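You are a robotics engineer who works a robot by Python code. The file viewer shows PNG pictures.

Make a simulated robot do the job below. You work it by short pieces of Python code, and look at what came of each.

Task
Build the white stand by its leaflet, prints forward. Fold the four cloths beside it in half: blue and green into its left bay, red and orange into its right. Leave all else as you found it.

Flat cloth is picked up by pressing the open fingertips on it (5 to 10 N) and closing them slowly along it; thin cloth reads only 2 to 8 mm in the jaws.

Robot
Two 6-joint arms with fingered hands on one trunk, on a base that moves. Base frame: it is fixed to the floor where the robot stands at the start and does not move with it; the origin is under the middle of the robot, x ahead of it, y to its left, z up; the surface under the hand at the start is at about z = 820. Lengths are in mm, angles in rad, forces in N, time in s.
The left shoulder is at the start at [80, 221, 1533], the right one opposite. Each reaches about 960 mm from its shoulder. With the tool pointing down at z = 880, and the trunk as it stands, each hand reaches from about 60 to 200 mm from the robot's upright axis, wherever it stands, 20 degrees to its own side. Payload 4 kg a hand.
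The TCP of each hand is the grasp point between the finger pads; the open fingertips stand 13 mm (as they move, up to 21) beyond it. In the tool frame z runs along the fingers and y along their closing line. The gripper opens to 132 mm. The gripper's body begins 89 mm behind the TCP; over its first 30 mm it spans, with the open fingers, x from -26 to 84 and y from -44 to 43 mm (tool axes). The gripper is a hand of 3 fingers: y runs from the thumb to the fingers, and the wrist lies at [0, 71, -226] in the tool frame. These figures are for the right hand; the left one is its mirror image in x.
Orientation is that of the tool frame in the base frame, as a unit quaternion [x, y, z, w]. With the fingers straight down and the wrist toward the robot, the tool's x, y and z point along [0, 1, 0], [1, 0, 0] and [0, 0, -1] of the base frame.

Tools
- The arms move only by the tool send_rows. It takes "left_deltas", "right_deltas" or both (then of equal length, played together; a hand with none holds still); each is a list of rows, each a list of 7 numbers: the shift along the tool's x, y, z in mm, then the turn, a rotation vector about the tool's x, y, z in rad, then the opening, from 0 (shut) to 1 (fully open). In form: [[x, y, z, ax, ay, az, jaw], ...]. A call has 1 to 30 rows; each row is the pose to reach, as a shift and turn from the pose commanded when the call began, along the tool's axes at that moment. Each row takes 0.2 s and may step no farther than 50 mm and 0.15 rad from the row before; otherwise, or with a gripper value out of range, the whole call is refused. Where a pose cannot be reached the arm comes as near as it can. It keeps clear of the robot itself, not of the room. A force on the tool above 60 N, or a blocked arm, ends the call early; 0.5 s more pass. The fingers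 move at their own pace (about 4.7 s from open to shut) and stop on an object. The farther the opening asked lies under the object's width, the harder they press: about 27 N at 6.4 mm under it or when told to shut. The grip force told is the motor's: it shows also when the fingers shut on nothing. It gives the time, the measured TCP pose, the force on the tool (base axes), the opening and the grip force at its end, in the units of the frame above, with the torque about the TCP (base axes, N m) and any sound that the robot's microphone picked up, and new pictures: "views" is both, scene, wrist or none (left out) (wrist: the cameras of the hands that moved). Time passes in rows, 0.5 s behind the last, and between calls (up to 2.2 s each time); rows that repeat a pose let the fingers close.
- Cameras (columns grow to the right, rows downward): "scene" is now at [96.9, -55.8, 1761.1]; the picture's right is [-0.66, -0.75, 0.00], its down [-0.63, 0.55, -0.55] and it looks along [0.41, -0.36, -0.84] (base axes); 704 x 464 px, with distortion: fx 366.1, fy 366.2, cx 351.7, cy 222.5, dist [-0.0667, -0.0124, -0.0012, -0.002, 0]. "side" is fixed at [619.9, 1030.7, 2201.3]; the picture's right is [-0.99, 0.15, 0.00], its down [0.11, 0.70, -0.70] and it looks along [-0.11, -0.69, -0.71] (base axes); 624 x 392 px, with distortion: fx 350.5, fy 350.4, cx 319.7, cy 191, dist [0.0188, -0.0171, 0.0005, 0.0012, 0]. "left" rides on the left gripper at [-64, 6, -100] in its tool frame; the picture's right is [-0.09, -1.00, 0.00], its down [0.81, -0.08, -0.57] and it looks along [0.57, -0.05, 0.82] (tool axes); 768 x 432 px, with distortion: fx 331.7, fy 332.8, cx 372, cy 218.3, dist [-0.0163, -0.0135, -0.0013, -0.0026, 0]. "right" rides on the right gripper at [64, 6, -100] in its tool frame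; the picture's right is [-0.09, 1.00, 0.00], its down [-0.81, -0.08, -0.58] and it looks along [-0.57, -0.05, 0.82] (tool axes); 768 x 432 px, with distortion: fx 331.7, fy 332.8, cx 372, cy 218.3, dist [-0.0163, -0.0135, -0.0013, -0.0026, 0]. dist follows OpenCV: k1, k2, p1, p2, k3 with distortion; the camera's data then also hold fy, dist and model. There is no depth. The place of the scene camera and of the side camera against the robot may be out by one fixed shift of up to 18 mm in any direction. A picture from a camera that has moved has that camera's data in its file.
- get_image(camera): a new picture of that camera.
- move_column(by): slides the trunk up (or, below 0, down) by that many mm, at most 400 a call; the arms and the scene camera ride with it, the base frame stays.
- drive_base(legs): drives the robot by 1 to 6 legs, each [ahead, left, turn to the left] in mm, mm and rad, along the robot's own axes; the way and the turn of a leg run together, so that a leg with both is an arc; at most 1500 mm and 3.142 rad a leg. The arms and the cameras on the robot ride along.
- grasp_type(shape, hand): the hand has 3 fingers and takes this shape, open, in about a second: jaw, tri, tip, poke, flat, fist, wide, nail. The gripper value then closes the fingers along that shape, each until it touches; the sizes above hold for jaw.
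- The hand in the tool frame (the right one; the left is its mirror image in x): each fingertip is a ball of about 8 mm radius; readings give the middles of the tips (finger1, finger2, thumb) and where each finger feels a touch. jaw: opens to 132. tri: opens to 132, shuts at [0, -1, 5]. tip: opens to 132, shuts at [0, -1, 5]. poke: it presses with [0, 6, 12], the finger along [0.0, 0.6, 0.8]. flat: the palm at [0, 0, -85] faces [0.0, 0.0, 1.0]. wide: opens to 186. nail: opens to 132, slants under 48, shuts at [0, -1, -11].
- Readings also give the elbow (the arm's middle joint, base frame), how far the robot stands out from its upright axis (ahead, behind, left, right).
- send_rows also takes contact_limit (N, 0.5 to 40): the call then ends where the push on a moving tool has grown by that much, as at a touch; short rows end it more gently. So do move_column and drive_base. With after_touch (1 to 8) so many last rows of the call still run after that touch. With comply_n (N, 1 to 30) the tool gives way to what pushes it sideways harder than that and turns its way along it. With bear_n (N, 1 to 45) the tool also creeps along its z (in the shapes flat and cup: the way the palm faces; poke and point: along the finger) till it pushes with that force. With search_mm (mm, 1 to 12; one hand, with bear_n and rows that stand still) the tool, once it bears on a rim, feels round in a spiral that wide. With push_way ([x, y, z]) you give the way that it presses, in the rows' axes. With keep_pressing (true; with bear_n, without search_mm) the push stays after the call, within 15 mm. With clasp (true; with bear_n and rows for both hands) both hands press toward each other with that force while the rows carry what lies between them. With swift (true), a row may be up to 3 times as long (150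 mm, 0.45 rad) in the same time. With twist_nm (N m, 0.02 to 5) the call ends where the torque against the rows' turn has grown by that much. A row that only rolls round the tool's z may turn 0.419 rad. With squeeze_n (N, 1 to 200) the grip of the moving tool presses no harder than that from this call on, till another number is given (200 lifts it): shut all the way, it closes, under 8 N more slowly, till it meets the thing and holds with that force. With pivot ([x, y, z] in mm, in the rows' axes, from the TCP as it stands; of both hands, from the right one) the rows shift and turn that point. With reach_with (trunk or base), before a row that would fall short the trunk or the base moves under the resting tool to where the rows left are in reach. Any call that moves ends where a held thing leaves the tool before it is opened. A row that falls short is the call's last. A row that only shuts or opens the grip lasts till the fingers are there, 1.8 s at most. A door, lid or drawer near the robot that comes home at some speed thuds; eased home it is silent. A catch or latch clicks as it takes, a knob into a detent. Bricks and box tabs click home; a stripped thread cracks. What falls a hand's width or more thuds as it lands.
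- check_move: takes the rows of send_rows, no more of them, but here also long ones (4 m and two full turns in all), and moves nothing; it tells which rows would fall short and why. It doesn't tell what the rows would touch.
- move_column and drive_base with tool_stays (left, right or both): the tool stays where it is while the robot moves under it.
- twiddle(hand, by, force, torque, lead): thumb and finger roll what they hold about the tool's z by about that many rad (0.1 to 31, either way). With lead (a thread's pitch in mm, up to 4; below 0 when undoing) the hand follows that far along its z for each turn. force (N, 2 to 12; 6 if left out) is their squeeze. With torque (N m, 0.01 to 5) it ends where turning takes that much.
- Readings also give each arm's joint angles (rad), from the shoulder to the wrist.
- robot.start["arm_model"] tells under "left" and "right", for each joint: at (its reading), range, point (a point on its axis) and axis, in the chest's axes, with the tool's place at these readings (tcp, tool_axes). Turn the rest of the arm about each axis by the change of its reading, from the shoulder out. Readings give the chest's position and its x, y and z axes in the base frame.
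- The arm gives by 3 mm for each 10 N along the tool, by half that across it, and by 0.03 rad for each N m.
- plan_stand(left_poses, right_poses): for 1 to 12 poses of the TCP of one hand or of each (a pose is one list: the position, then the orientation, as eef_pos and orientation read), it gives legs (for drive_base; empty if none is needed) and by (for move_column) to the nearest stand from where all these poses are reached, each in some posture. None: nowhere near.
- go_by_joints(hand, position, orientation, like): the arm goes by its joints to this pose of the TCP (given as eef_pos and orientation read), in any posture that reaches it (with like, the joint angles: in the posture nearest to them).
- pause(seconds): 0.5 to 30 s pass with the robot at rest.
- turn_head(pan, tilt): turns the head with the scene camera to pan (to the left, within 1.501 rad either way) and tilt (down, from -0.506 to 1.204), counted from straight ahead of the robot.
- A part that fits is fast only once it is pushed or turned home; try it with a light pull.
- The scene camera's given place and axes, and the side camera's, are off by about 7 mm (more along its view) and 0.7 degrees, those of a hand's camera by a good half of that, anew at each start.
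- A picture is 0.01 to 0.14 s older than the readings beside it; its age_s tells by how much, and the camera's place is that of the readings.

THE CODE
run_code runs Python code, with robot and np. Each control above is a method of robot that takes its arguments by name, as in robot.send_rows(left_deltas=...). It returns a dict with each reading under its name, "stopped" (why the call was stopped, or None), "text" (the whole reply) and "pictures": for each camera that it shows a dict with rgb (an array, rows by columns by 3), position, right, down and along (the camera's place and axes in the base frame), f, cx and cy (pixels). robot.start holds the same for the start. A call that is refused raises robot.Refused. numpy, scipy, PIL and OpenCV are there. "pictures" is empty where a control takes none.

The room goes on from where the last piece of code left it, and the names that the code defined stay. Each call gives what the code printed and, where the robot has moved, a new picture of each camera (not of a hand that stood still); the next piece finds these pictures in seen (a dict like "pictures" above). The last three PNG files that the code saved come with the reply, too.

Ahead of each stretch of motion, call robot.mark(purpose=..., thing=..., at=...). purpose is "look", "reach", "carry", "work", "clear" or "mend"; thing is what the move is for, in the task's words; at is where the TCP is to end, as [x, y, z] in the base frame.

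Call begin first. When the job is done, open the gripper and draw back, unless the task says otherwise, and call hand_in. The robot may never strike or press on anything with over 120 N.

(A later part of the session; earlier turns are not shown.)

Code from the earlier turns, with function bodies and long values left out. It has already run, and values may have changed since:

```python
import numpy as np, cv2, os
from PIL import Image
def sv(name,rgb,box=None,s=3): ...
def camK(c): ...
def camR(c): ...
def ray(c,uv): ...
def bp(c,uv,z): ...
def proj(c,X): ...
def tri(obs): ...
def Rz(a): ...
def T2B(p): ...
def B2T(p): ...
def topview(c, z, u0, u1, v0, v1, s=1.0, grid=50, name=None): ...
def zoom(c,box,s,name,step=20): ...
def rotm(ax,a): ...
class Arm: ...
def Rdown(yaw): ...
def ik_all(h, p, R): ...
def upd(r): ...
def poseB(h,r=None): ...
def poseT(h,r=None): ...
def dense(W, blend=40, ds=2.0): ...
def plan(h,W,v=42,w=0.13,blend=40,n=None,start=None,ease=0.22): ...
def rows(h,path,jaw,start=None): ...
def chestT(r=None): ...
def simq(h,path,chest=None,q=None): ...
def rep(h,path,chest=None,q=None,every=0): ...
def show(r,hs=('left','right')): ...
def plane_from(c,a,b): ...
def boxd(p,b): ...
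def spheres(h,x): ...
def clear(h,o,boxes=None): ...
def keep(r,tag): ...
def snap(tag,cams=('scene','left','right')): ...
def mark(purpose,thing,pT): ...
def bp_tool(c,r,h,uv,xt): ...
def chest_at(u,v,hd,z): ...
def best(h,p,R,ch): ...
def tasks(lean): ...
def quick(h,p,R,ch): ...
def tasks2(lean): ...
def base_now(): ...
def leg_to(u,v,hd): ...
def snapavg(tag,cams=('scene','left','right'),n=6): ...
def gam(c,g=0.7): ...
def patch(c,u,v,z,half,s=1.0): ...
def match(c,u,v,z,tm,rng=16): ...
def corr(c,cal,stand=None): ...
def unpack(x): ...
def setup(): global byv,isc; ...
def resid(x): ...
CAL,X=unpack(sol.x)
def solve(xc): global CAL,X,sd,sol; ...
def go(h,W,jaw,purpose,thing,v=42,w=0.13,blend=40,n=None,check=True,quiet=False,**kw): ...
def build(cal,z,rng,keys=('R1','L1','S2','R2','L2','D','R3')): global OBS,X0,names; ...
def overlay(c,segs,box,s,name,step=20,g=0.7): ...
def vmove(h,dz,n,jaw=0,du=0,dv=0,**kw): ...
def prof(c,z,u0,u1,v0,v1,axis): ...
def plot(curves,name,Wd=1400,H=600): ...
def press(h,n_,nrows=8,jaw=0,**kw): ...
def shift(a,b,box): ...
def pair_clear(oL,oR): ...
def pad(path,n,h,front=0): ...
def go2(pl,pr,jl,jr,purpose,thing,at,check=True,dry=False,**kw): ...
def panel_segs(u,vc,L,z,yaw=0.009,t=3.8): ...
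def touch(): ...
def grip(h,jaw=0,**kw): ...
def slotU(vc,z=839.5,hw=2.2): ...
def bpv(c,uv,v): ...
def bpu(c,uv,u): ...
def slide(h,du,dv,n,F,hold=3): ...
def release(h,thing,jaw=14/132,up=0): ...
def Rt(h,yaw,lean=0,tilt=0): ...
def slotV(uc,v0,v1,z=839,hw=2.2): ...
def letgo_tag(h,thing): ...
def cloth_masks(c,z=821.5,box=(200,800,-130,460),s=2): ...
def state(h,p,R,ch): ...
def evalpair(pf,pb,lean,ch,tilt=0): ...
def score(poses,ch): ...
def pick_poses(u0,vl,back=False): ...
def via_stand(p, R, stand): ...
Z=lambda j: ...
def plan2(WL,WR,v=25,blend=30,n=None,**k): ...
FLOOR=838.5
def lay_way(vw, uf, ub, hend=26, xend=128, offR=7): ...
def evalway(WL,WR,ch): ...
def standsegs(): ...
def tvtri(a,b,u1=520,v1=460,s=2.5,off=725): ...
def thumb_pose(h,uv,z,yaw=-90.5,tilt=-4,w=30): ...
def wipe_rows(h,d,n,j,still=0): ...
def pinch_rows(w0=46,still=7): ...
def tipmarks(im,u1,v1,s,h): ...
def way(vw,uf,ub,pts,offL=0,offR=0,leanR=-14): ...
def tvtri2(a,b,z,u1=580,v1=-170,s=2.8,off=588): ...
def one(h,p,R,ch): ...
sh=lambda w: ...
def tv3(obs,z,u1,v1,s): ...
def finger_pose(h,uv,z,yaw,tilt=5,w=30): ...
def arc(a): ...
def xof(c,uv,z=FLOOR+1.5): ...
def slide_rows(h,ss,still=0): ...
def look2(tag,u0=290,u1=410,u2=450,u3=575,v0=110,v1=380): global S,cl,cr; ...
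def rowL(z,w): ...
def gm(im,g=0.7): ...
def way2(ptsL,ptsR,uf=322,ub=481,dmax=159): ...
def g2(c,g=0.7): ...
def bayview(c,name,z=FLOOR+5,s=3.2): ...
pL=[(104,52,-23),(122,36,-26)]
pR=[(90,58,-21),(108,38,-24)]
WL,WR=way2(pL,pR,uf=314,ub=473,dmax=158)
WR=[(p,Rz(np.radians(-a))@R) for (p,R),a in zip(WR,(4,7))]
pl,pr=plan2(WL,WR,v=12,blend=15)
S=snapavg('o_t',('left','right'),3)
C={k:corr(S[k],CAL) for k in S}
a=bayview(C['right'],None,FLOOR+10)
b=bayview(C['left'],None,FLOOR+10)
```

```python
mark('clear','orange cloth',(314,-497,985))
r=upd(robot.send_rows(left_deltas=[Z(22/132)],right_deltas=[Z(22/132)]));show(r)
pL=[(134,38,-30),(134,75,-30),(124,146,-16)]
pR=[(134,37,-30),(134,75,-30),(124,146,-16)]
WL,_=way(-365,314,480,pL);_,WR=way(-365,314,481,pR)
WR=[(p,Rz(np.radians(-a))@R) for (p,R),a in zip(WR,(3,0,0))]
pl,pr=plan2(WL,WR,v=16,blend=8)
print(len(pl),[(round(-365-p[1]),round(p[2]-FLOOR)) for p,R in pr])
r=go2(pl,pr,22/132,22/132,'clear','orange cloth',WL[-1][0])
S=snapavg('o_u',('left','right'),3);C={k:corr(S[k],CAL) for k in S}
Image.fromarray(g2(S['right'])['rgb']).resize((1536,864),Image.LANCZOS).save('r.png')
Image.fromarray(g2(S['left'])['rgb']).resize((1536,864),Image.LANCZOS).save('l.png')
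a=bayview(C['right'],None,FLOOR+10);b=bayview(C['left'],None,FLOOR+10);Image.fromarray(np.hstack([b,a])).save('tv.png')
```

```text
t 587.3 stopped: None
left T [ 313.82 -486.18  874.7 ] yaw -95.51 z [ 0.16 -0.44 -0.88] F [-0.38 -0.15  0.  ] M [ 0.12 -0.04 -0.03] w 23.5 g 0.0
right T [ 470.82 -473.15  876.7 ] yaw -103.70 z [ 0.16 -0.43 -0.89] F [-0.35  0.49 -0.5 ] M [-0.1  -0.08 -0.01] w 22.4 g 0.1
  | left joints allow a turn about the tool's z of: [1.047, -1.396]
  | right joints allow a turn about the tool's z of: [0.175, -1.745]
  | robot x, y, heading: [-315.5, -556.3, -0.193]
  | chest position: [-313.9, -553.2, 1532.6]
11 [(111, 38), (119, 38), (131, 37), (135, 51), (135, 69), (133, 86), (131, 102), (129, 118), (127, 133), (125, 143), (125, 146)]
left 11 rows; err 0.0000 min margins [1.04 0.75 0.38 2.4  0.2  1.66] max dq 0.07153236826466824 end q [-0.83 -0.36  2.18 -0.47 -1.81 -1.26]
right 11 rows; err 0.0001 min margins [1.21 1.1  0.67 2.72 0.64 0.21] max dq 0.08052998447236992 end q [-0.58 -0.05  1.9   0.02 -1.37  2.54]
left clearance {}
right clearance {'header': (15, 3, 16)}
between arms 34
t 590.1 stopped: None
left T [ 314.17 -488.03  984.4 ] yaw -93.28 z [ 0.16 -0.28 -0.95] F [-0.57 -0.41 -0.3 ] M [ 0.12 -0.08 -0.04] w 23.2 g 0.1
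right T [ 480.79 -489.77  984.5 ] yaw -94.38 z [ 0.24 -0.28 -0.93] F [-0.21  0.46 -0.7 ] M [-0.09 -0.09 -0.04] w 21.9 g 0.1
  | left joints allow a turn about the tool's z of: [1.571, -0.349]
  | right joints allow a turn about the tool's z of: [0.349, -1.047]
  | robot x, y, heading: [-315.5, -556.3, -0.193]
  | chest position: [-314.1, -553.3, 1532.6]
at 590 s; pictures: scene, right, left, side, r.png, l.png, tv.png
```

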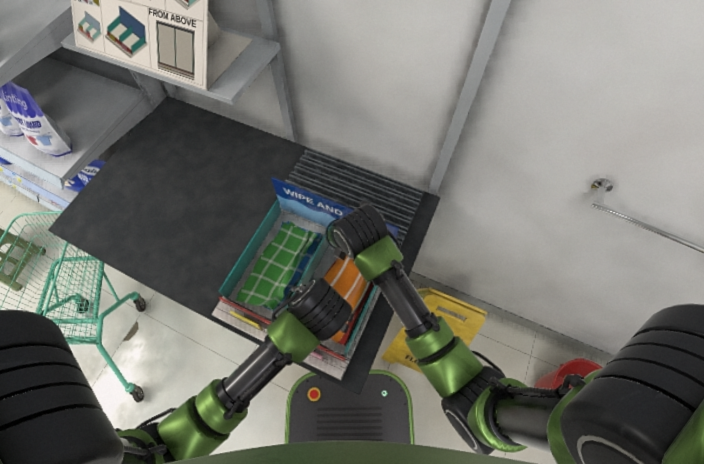

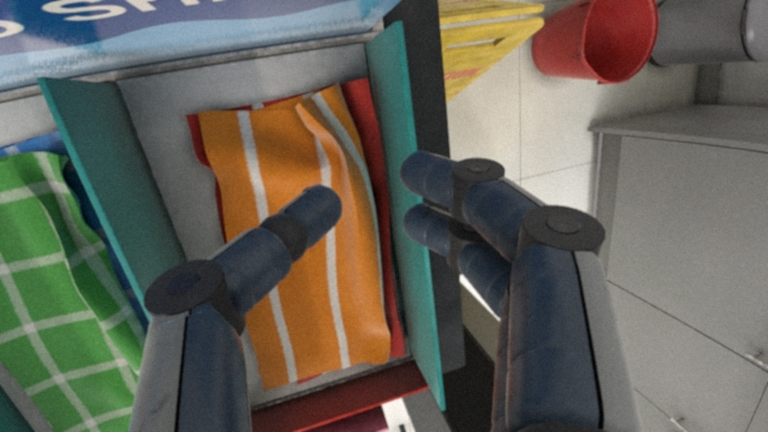

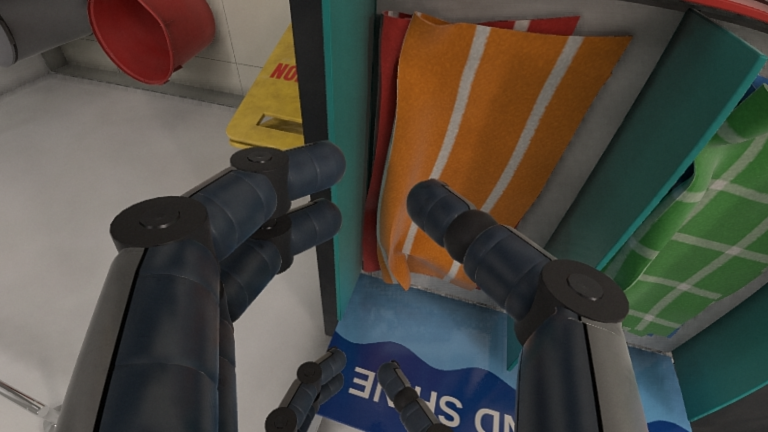

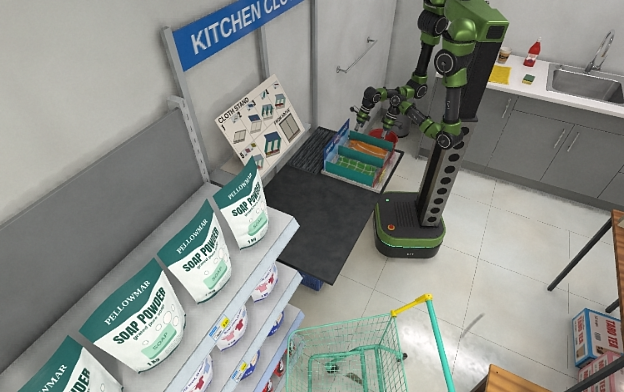

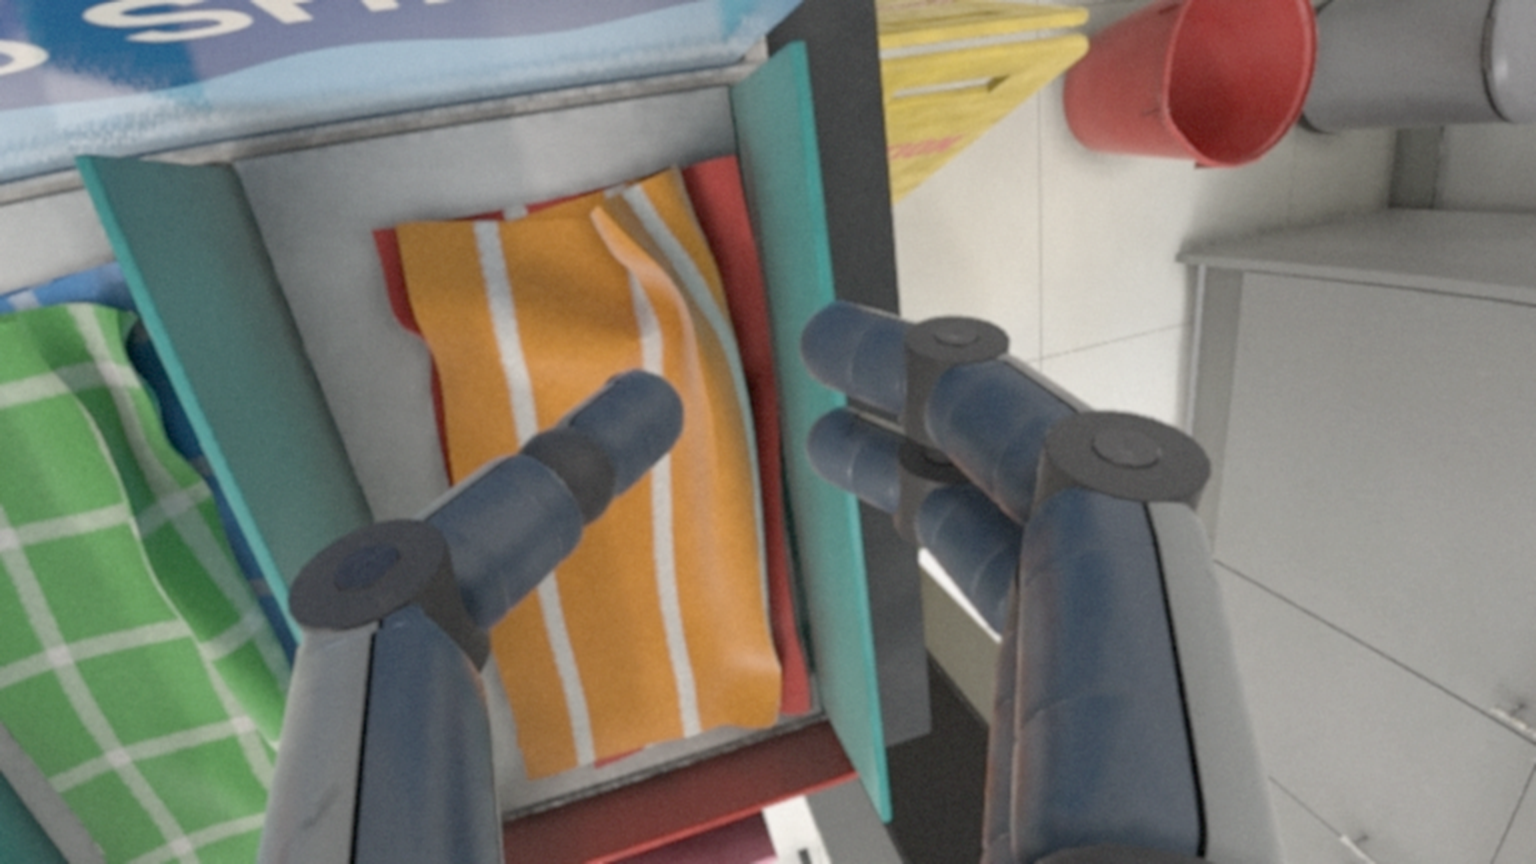

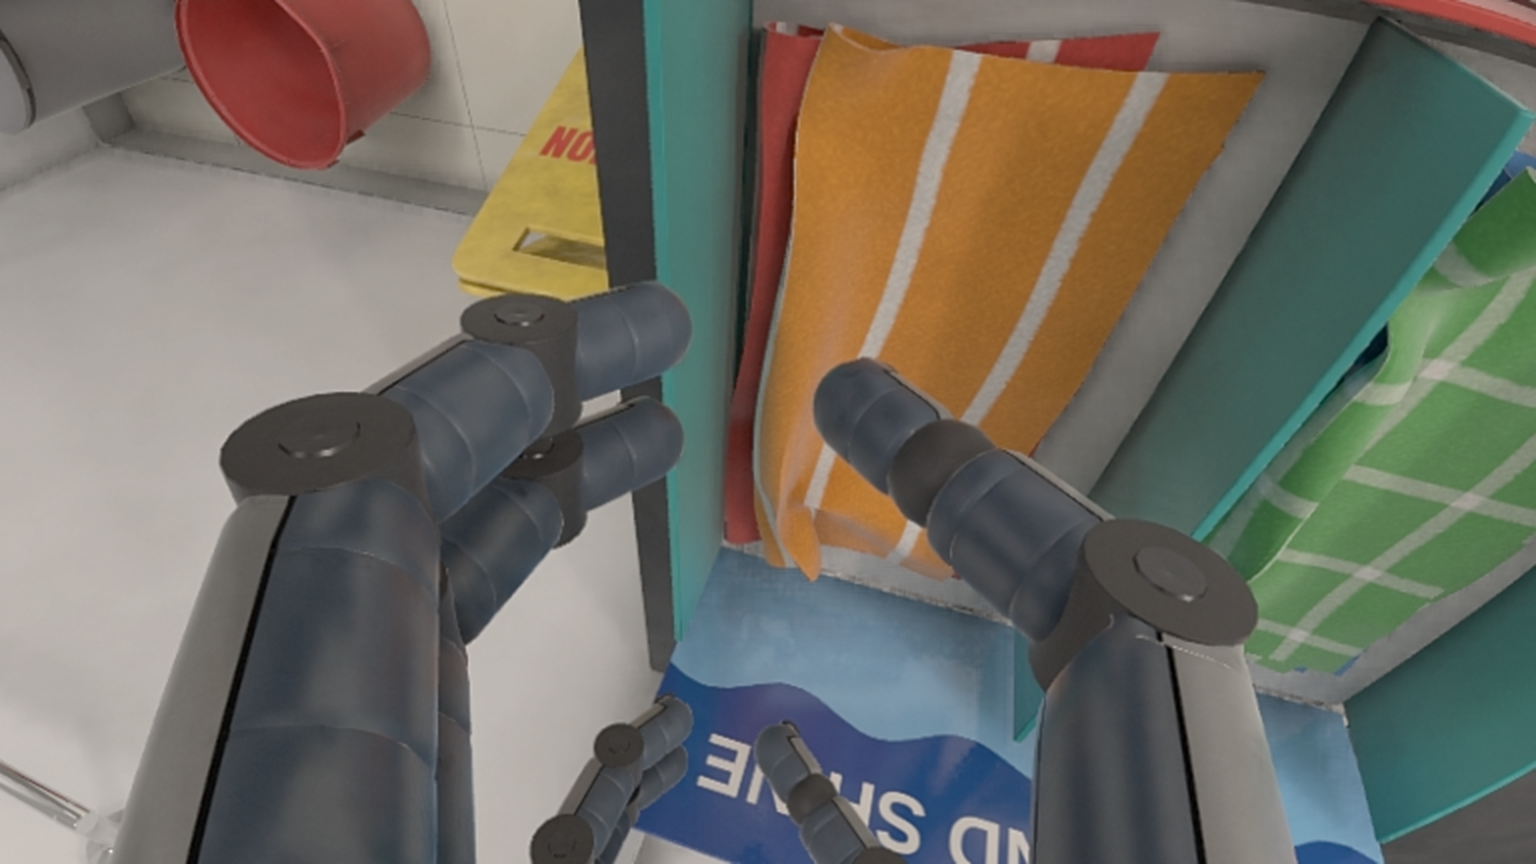

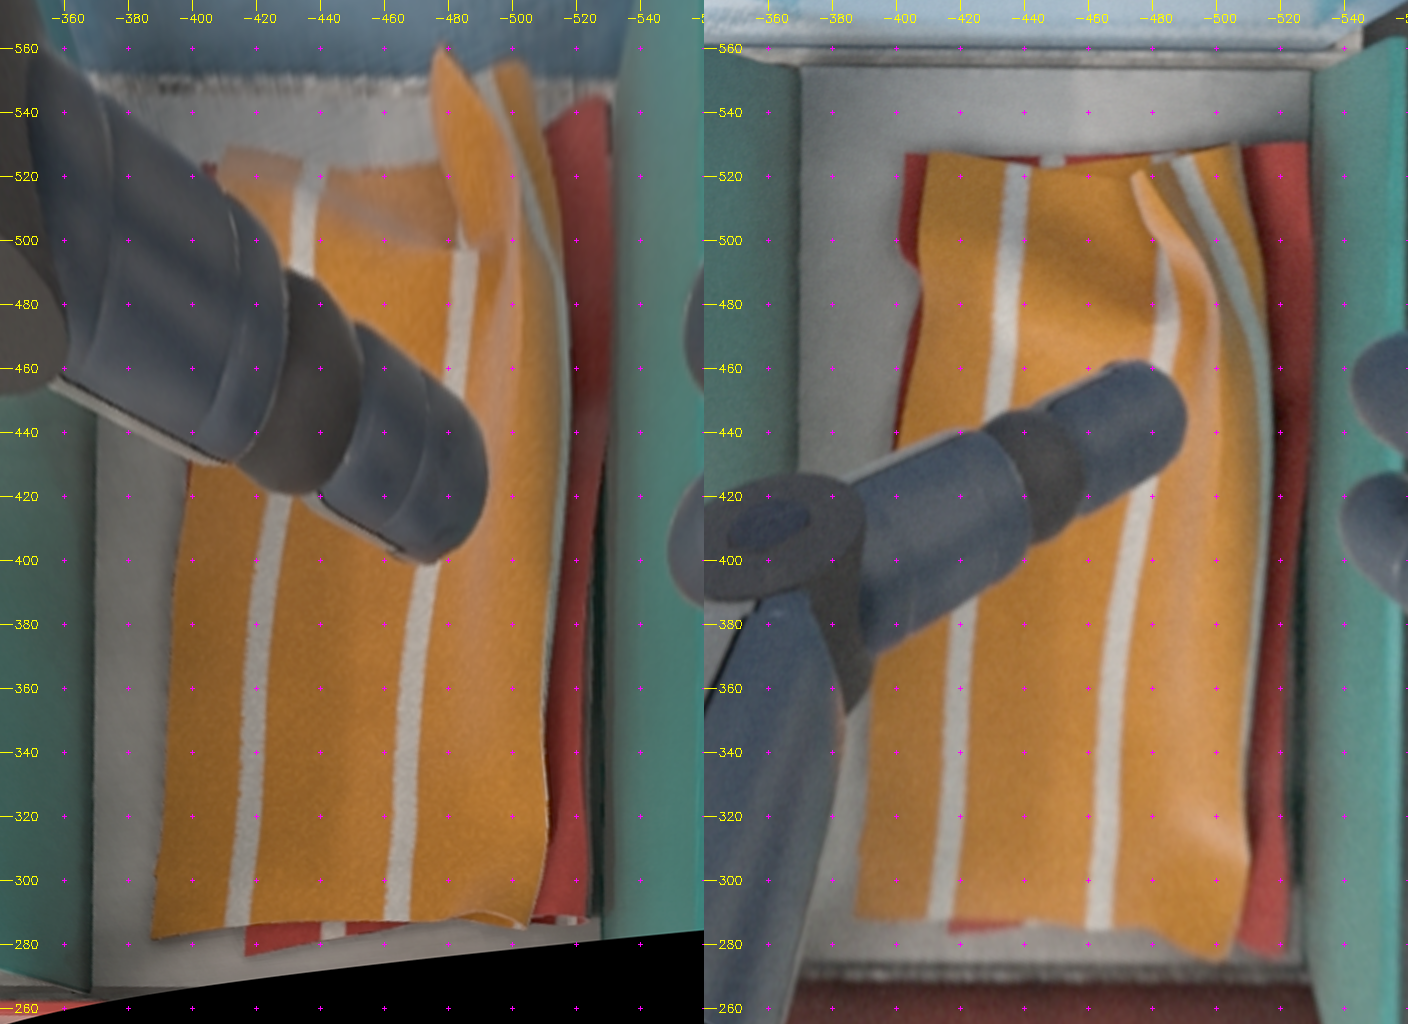

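```python
S=snapavg('o_v',('left','right','scene','side'),8);C={k:corr(S[k],CAL) if k in CAL else S[k] for k in S}
zoom(g2(C['right']),(170,60,400,200),5,'r.png',20);zoom(g2(C['left']),(350,210,510,310),7,'l.png',20)
zoom(g2(C['side']),(325,125,405,195),13,'sd.png',10)
def T3(a,b):
    X,e=tri([(C['right'],a),(C['left'],b)]);P=B2T(X);return (round(P[0]),round(-365-P[1]),round(P[2]-FLOOR)),np.round(e,1)
print('peak',T3((298.5,104),(406,290)),'fold end',T3((339,84),(385,283)),'top corner',T3((198,112),(473,289)))
```

```text
peak ((521, 111, 36), array([0.2, 0.2])) fold end ((529, 137, 30), array([2.5, 2.5])) top corner ((527, 45, 9), array([0.8, 0.8]))
at 590 s; pictures: r.png, l.png, sd.png
```

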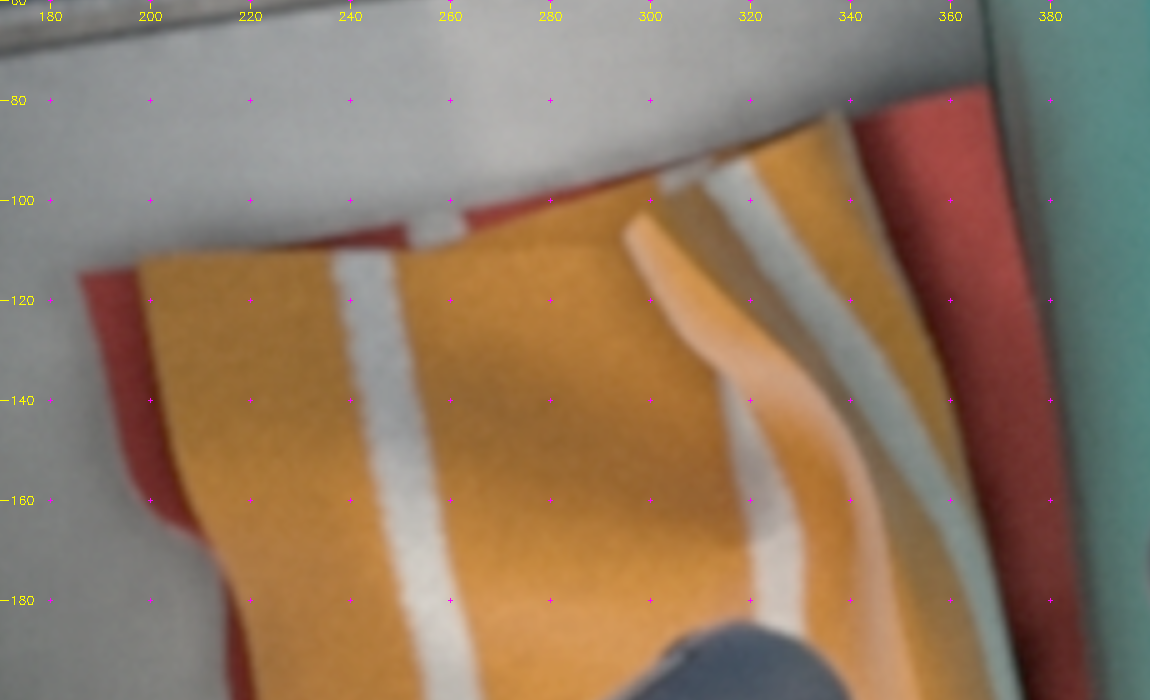

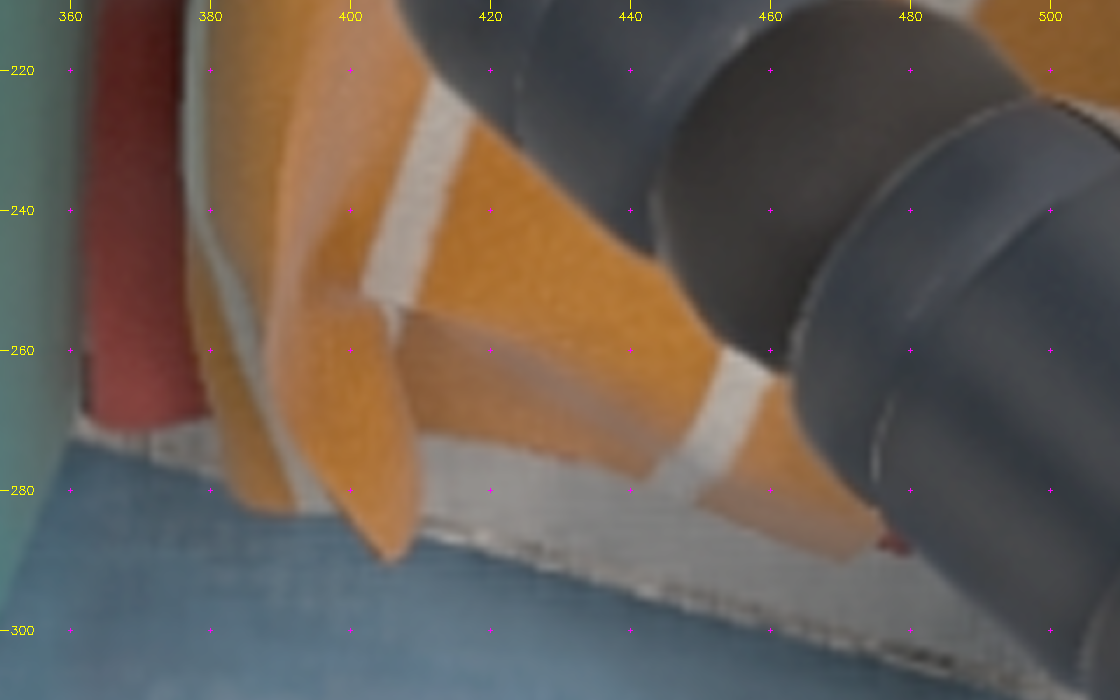

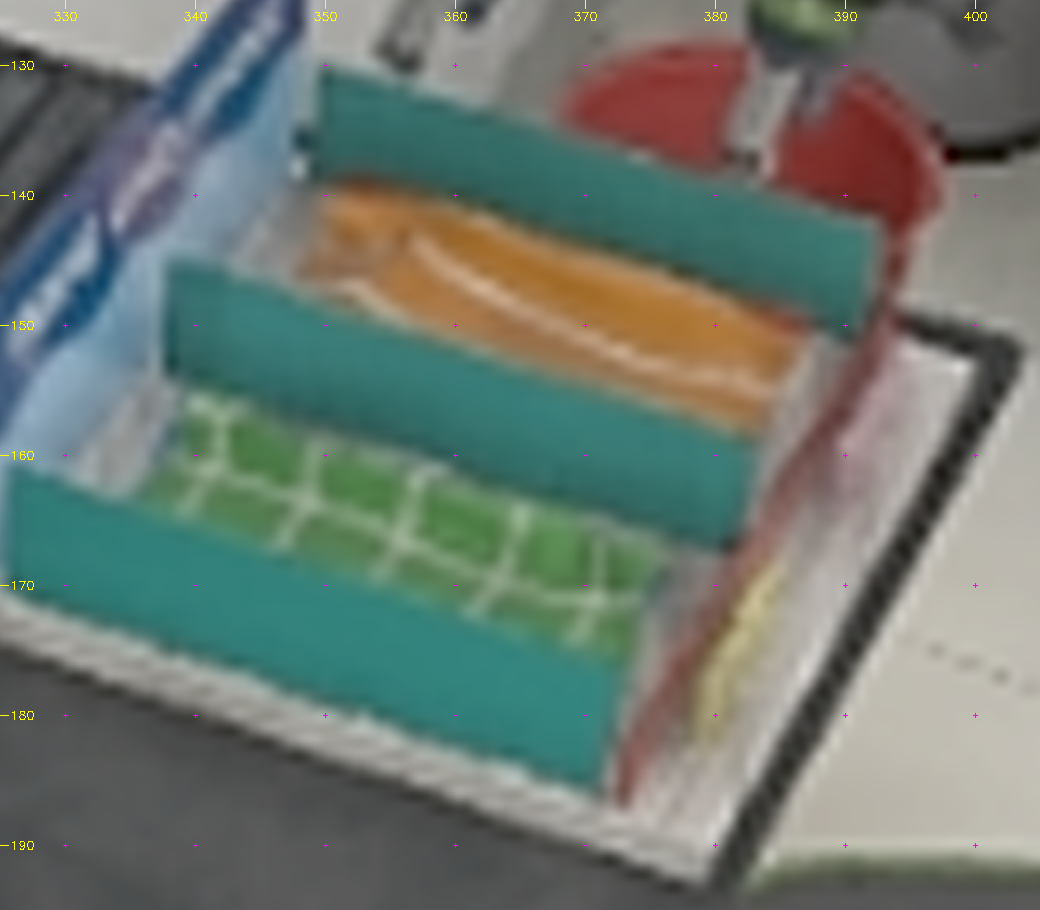

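```python
WL=[((305,-400,1012),Rt('left',-88,10,-6)),((285,-130,1030),Rt('left',-75,8,0))]
WR=[((455,-535,1030),Rt('right',-85,-10,-8)),((365,-690,1050),Rt('right',-60,0,0))]
pl,pr=plan2(WL,WR,v=38,blend=50)
print(len(pl))
r=go2(pl,pr,1,1,'clear','orange cloth',WL[-1][0],dry=True)
```

```text
13
left 13 rows; err 0.0000 min margins [1.05 0.73 0.26 2.23 0.18 0.93] max dq 0.14442419130185513 end q [ 0.28 -0.19  2.15 -0.56 -1.52 -2.07]
right 13 rows; err 0.0001 min margins [1.29 0.61 0.1  2.11 0.01 0.47] max dq 0.10562230605425493 end q [ 0.15 -0.54  2.47  0.75 -1.99  1.63]
left clearance {}
right clearance {'header': (71, 0, 19)}
between arms 38
at 590 s; pictures: scene, side
```

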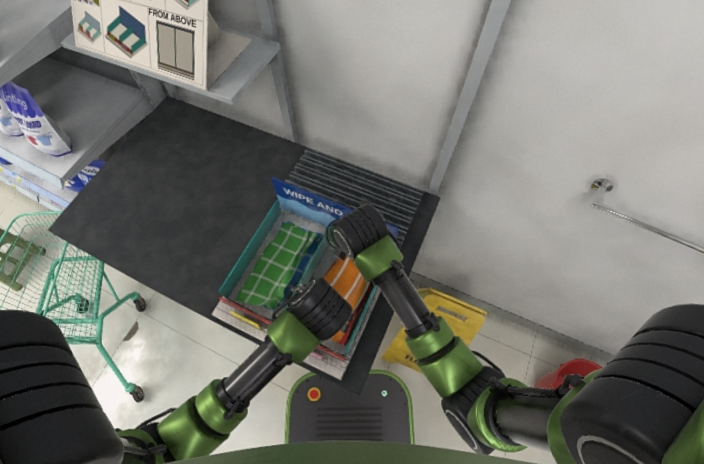

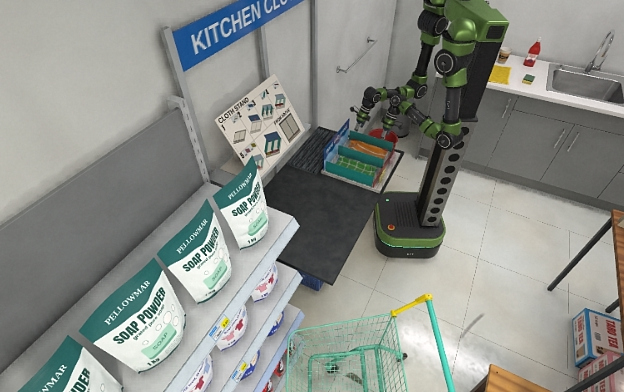

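```python
WL=[((305,-400,1008),Rt('left',-88,10,-6)),((290,-120,1020),Rt('left',-78,8,0))]
WR=[((462,-540,1018),Rt('right',-87,-14,-10)),((425,-700,1025),Rt('right',-72,-14,-6))]
pl,pr=plan2(WL,WR,v=38,blend=50)
print(len(pl))
r=go2(pl,pr,1,1,'clear','orange cloth',WL[-1][0])
S=snapavg('fin',('left','right','scene','side'),8);C={k:corr(S[k],CAL) if k in CAL else S[k] for k in S}
zoom(g2(C['scene']),(200,160,420,400),4.5,'sc.png',0)
Image.fromarray(g2(S['right'])['rgb']).resize((1536,864),Image.LANCZOS).save('r.png')
Image.fromarray(g2(S['left'])['rgb']).resize((1536,864),Image.LANCZOS).save('l.png')
```

```text
13
left 13 rows; err 0.0001 min margins [1.05 0.73 0.28 2.23 0.19 0.89] max dq 0.14921724390507973 end q [ 0.3  -0.18  2.11 -0.53 -1.45 -2.11]
right 13 rows; err 0.0001 min margins [1.29 0.54 0.14 2.25 0.4  0.47] max dq 0.13883486885767726 end q [ 0.19 -0.61  2.43  0.61 -1.61  1.52]
left clearance {}
right clearance {'header': (71, 0, 19)}
between arms 37
t 593.2 stopped: None
left T [ 289.75 -120.45 1019.8 ] yaw -77.99 z [ 0.14  0.02 -0.99] F [-0.72 -0.03 -0.3 ] M [ 0.   -0.12 -0.03] w 131.5 g 0.0
right T [ 424.7  -700.17 1025.1 ] yaw -73.38 z [ 0.26 -0.02 -0.97] F [ 0.45  0.57 -0.3 ] M [-0.05  0.07  0.  ] w 132.0 g 0.1
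  | left joints allow a turn about the tool's z of: [0.698, -0.873]
  | right joints allow a turn about the tool's z of: [1.047, -0.524]
  | robot x, y, heading: [-315.5, -556.2, -0.193]
  | chest position: [-314.9, -553.5, 1532.6]
at 593 s; pictures: scene, right, left, side, sc.png, r.png, l.png
```

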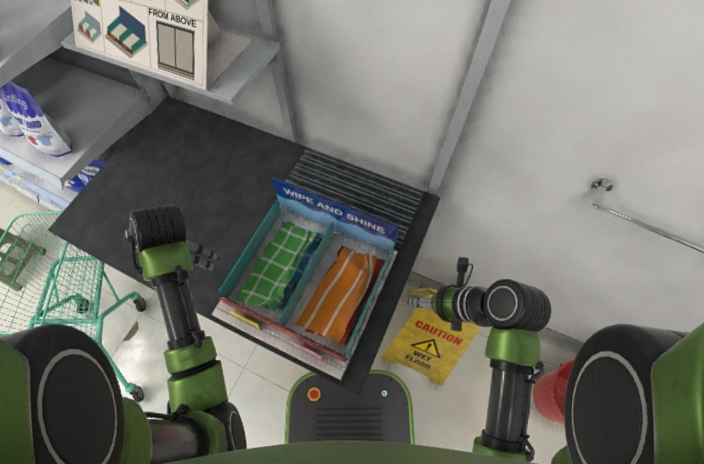

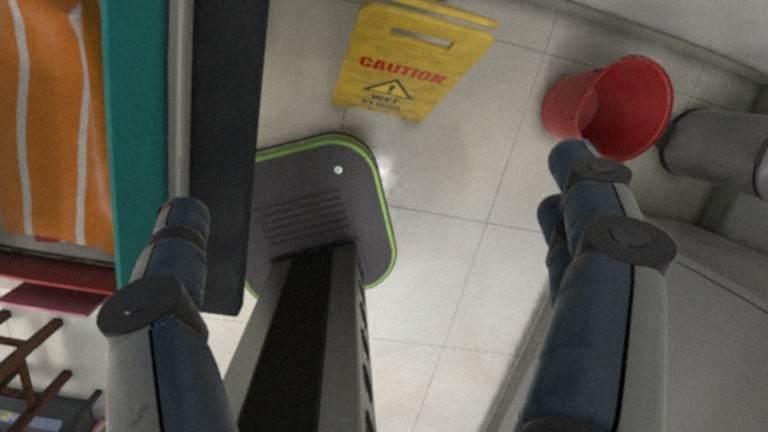

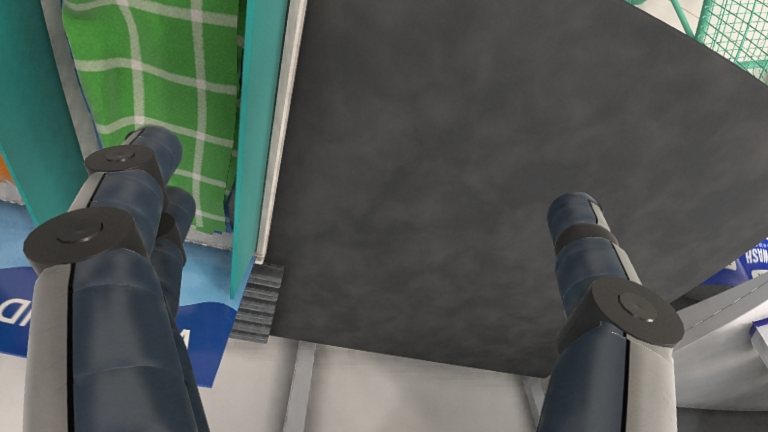

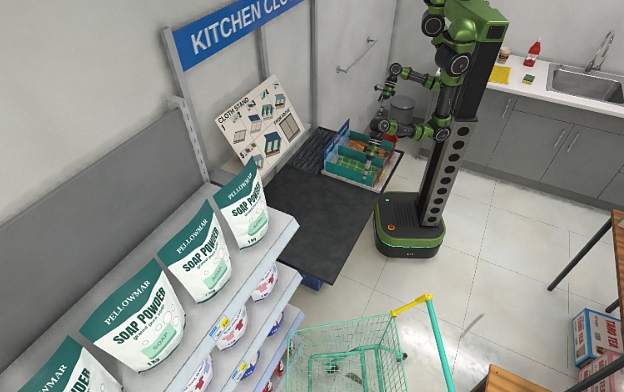

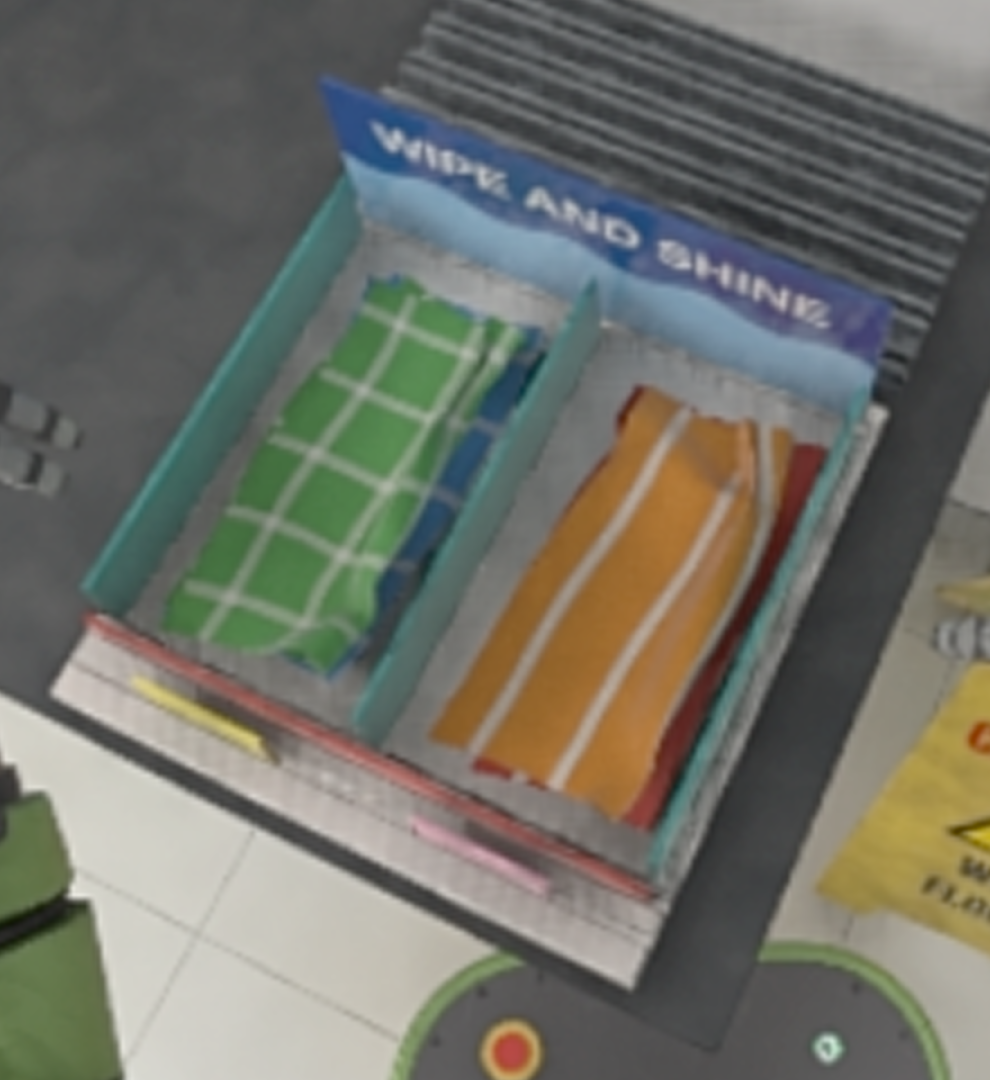

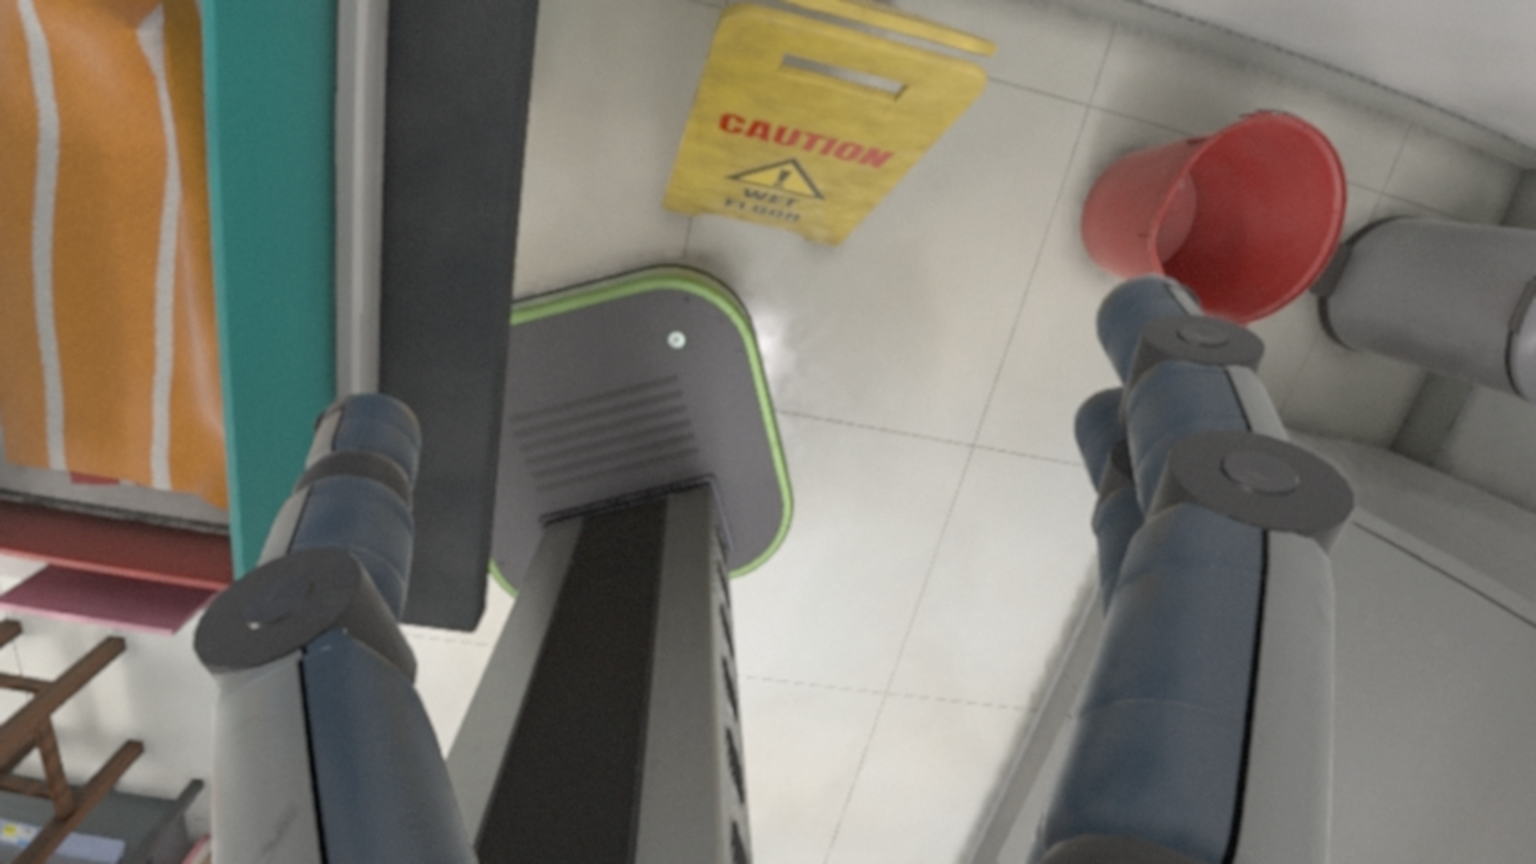

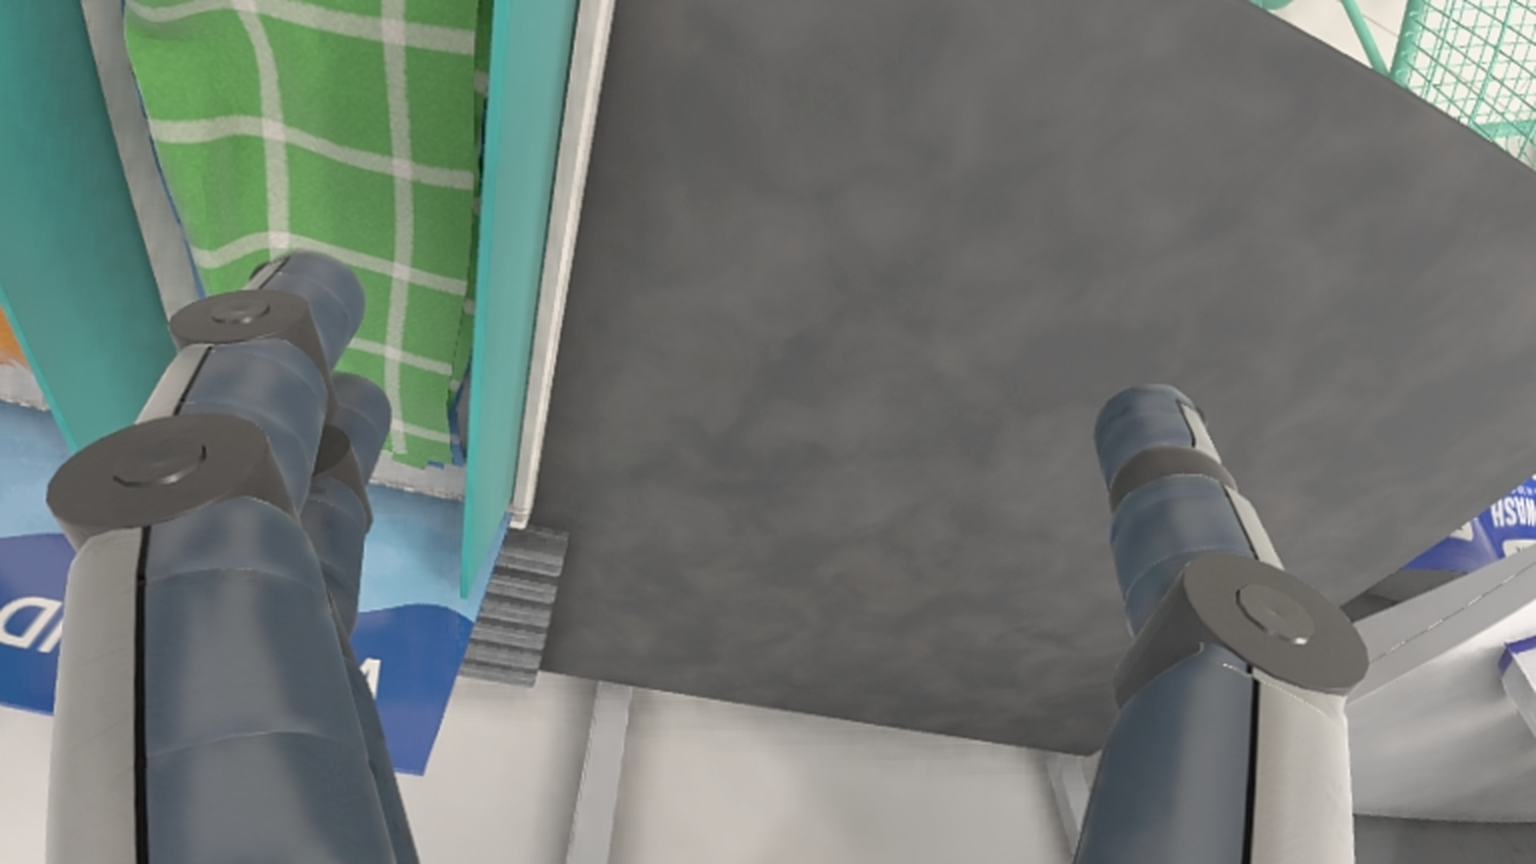

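```python
a=robot.start['pictures']['side']['rgb'].astype(np.float32);b=S['side']['rgb'].astype(np.float32)
b2=b*(a.mean((0,1))/b.mean((0,1)))
d=np.clip(np.abs(cv2.GaussianBlur(a,(0,0),1)-cv2.GaussianBlur(b2,(0,0),1)).max(2)*4,0,255).astype(np.uint8)
top=np.hstack([a.astype(np.uint8),b.astype(np.uint8)]);bot=np.hstack([np.dstack([d]*3),np.zeros_like(a,np.uint8)])
Image.fromarray(np.vstack([top,bot])).save('cmp.png')
topview(g2(C['scene']),FLOOR+12,190,600,-580,-150,2.4,50,'tv.png');
```

```text
at 593 s; pictures: cmp.png, tv.png
```

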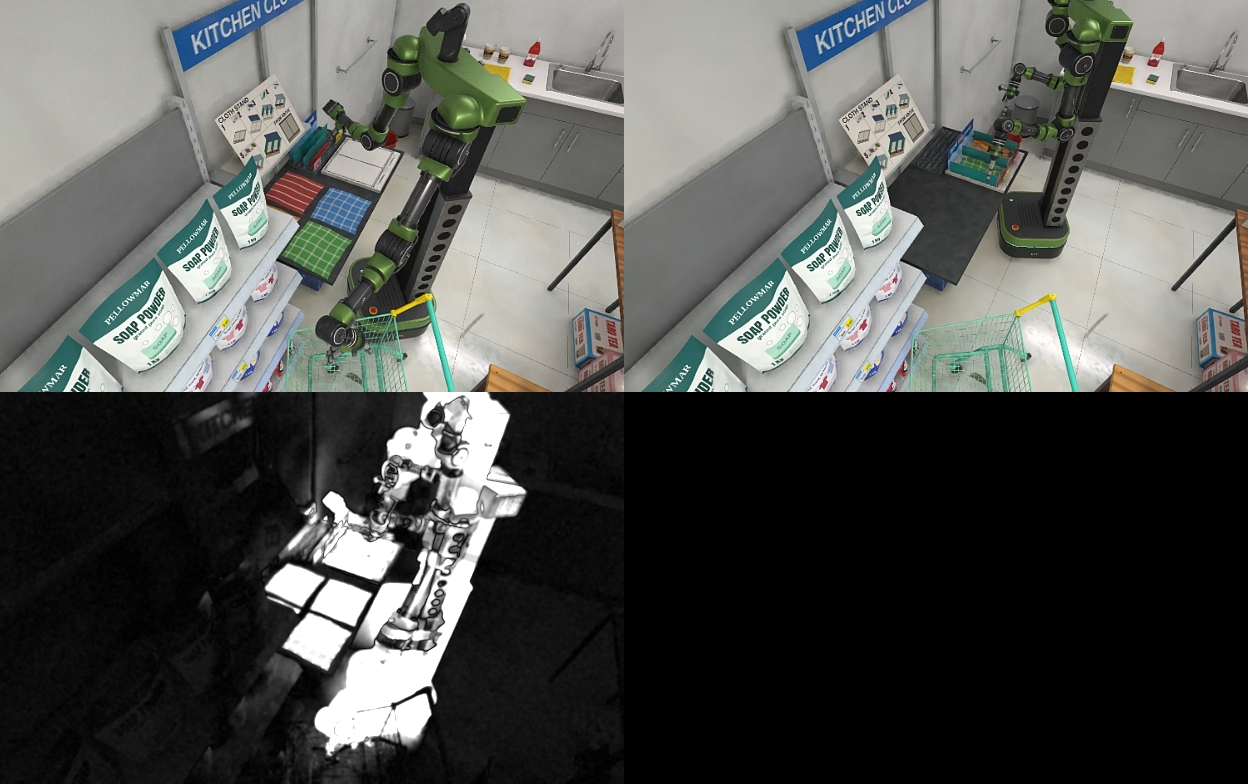

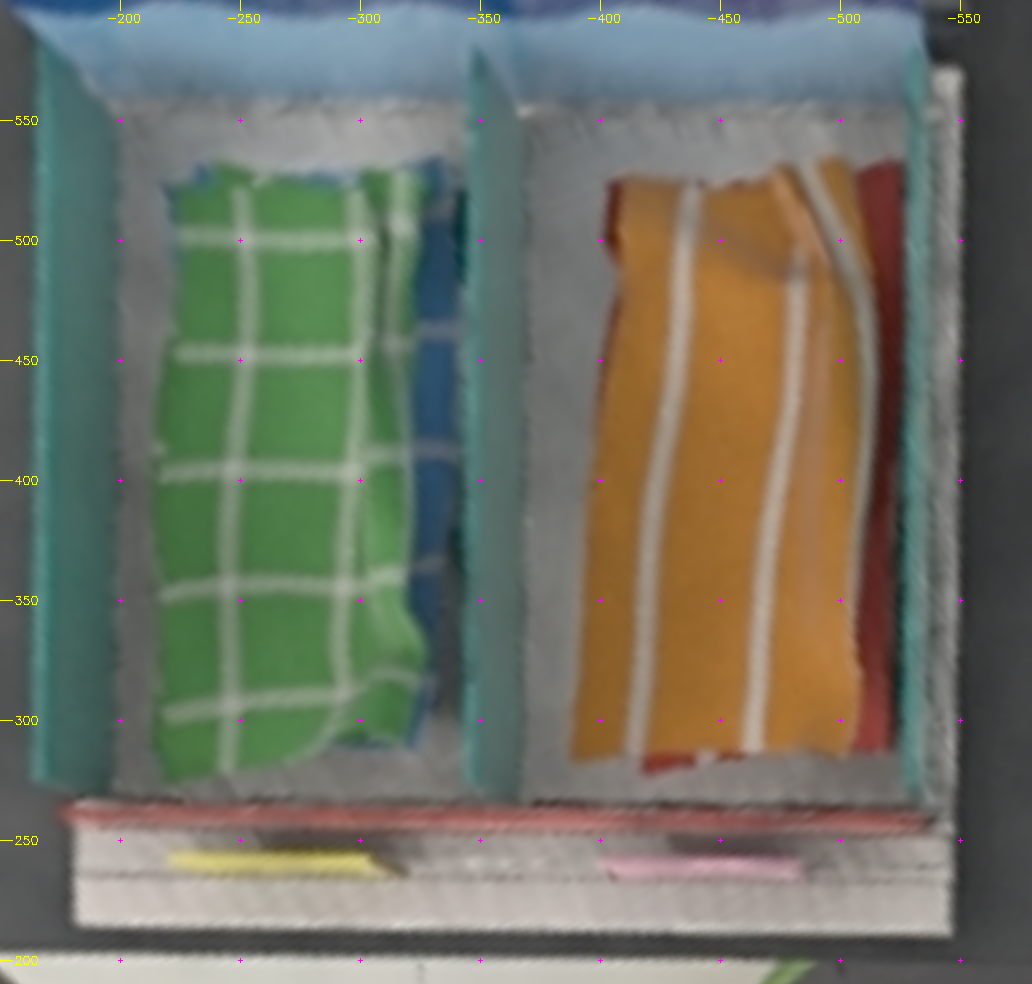

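Request:
hand_in()

```text
Handed in.
```

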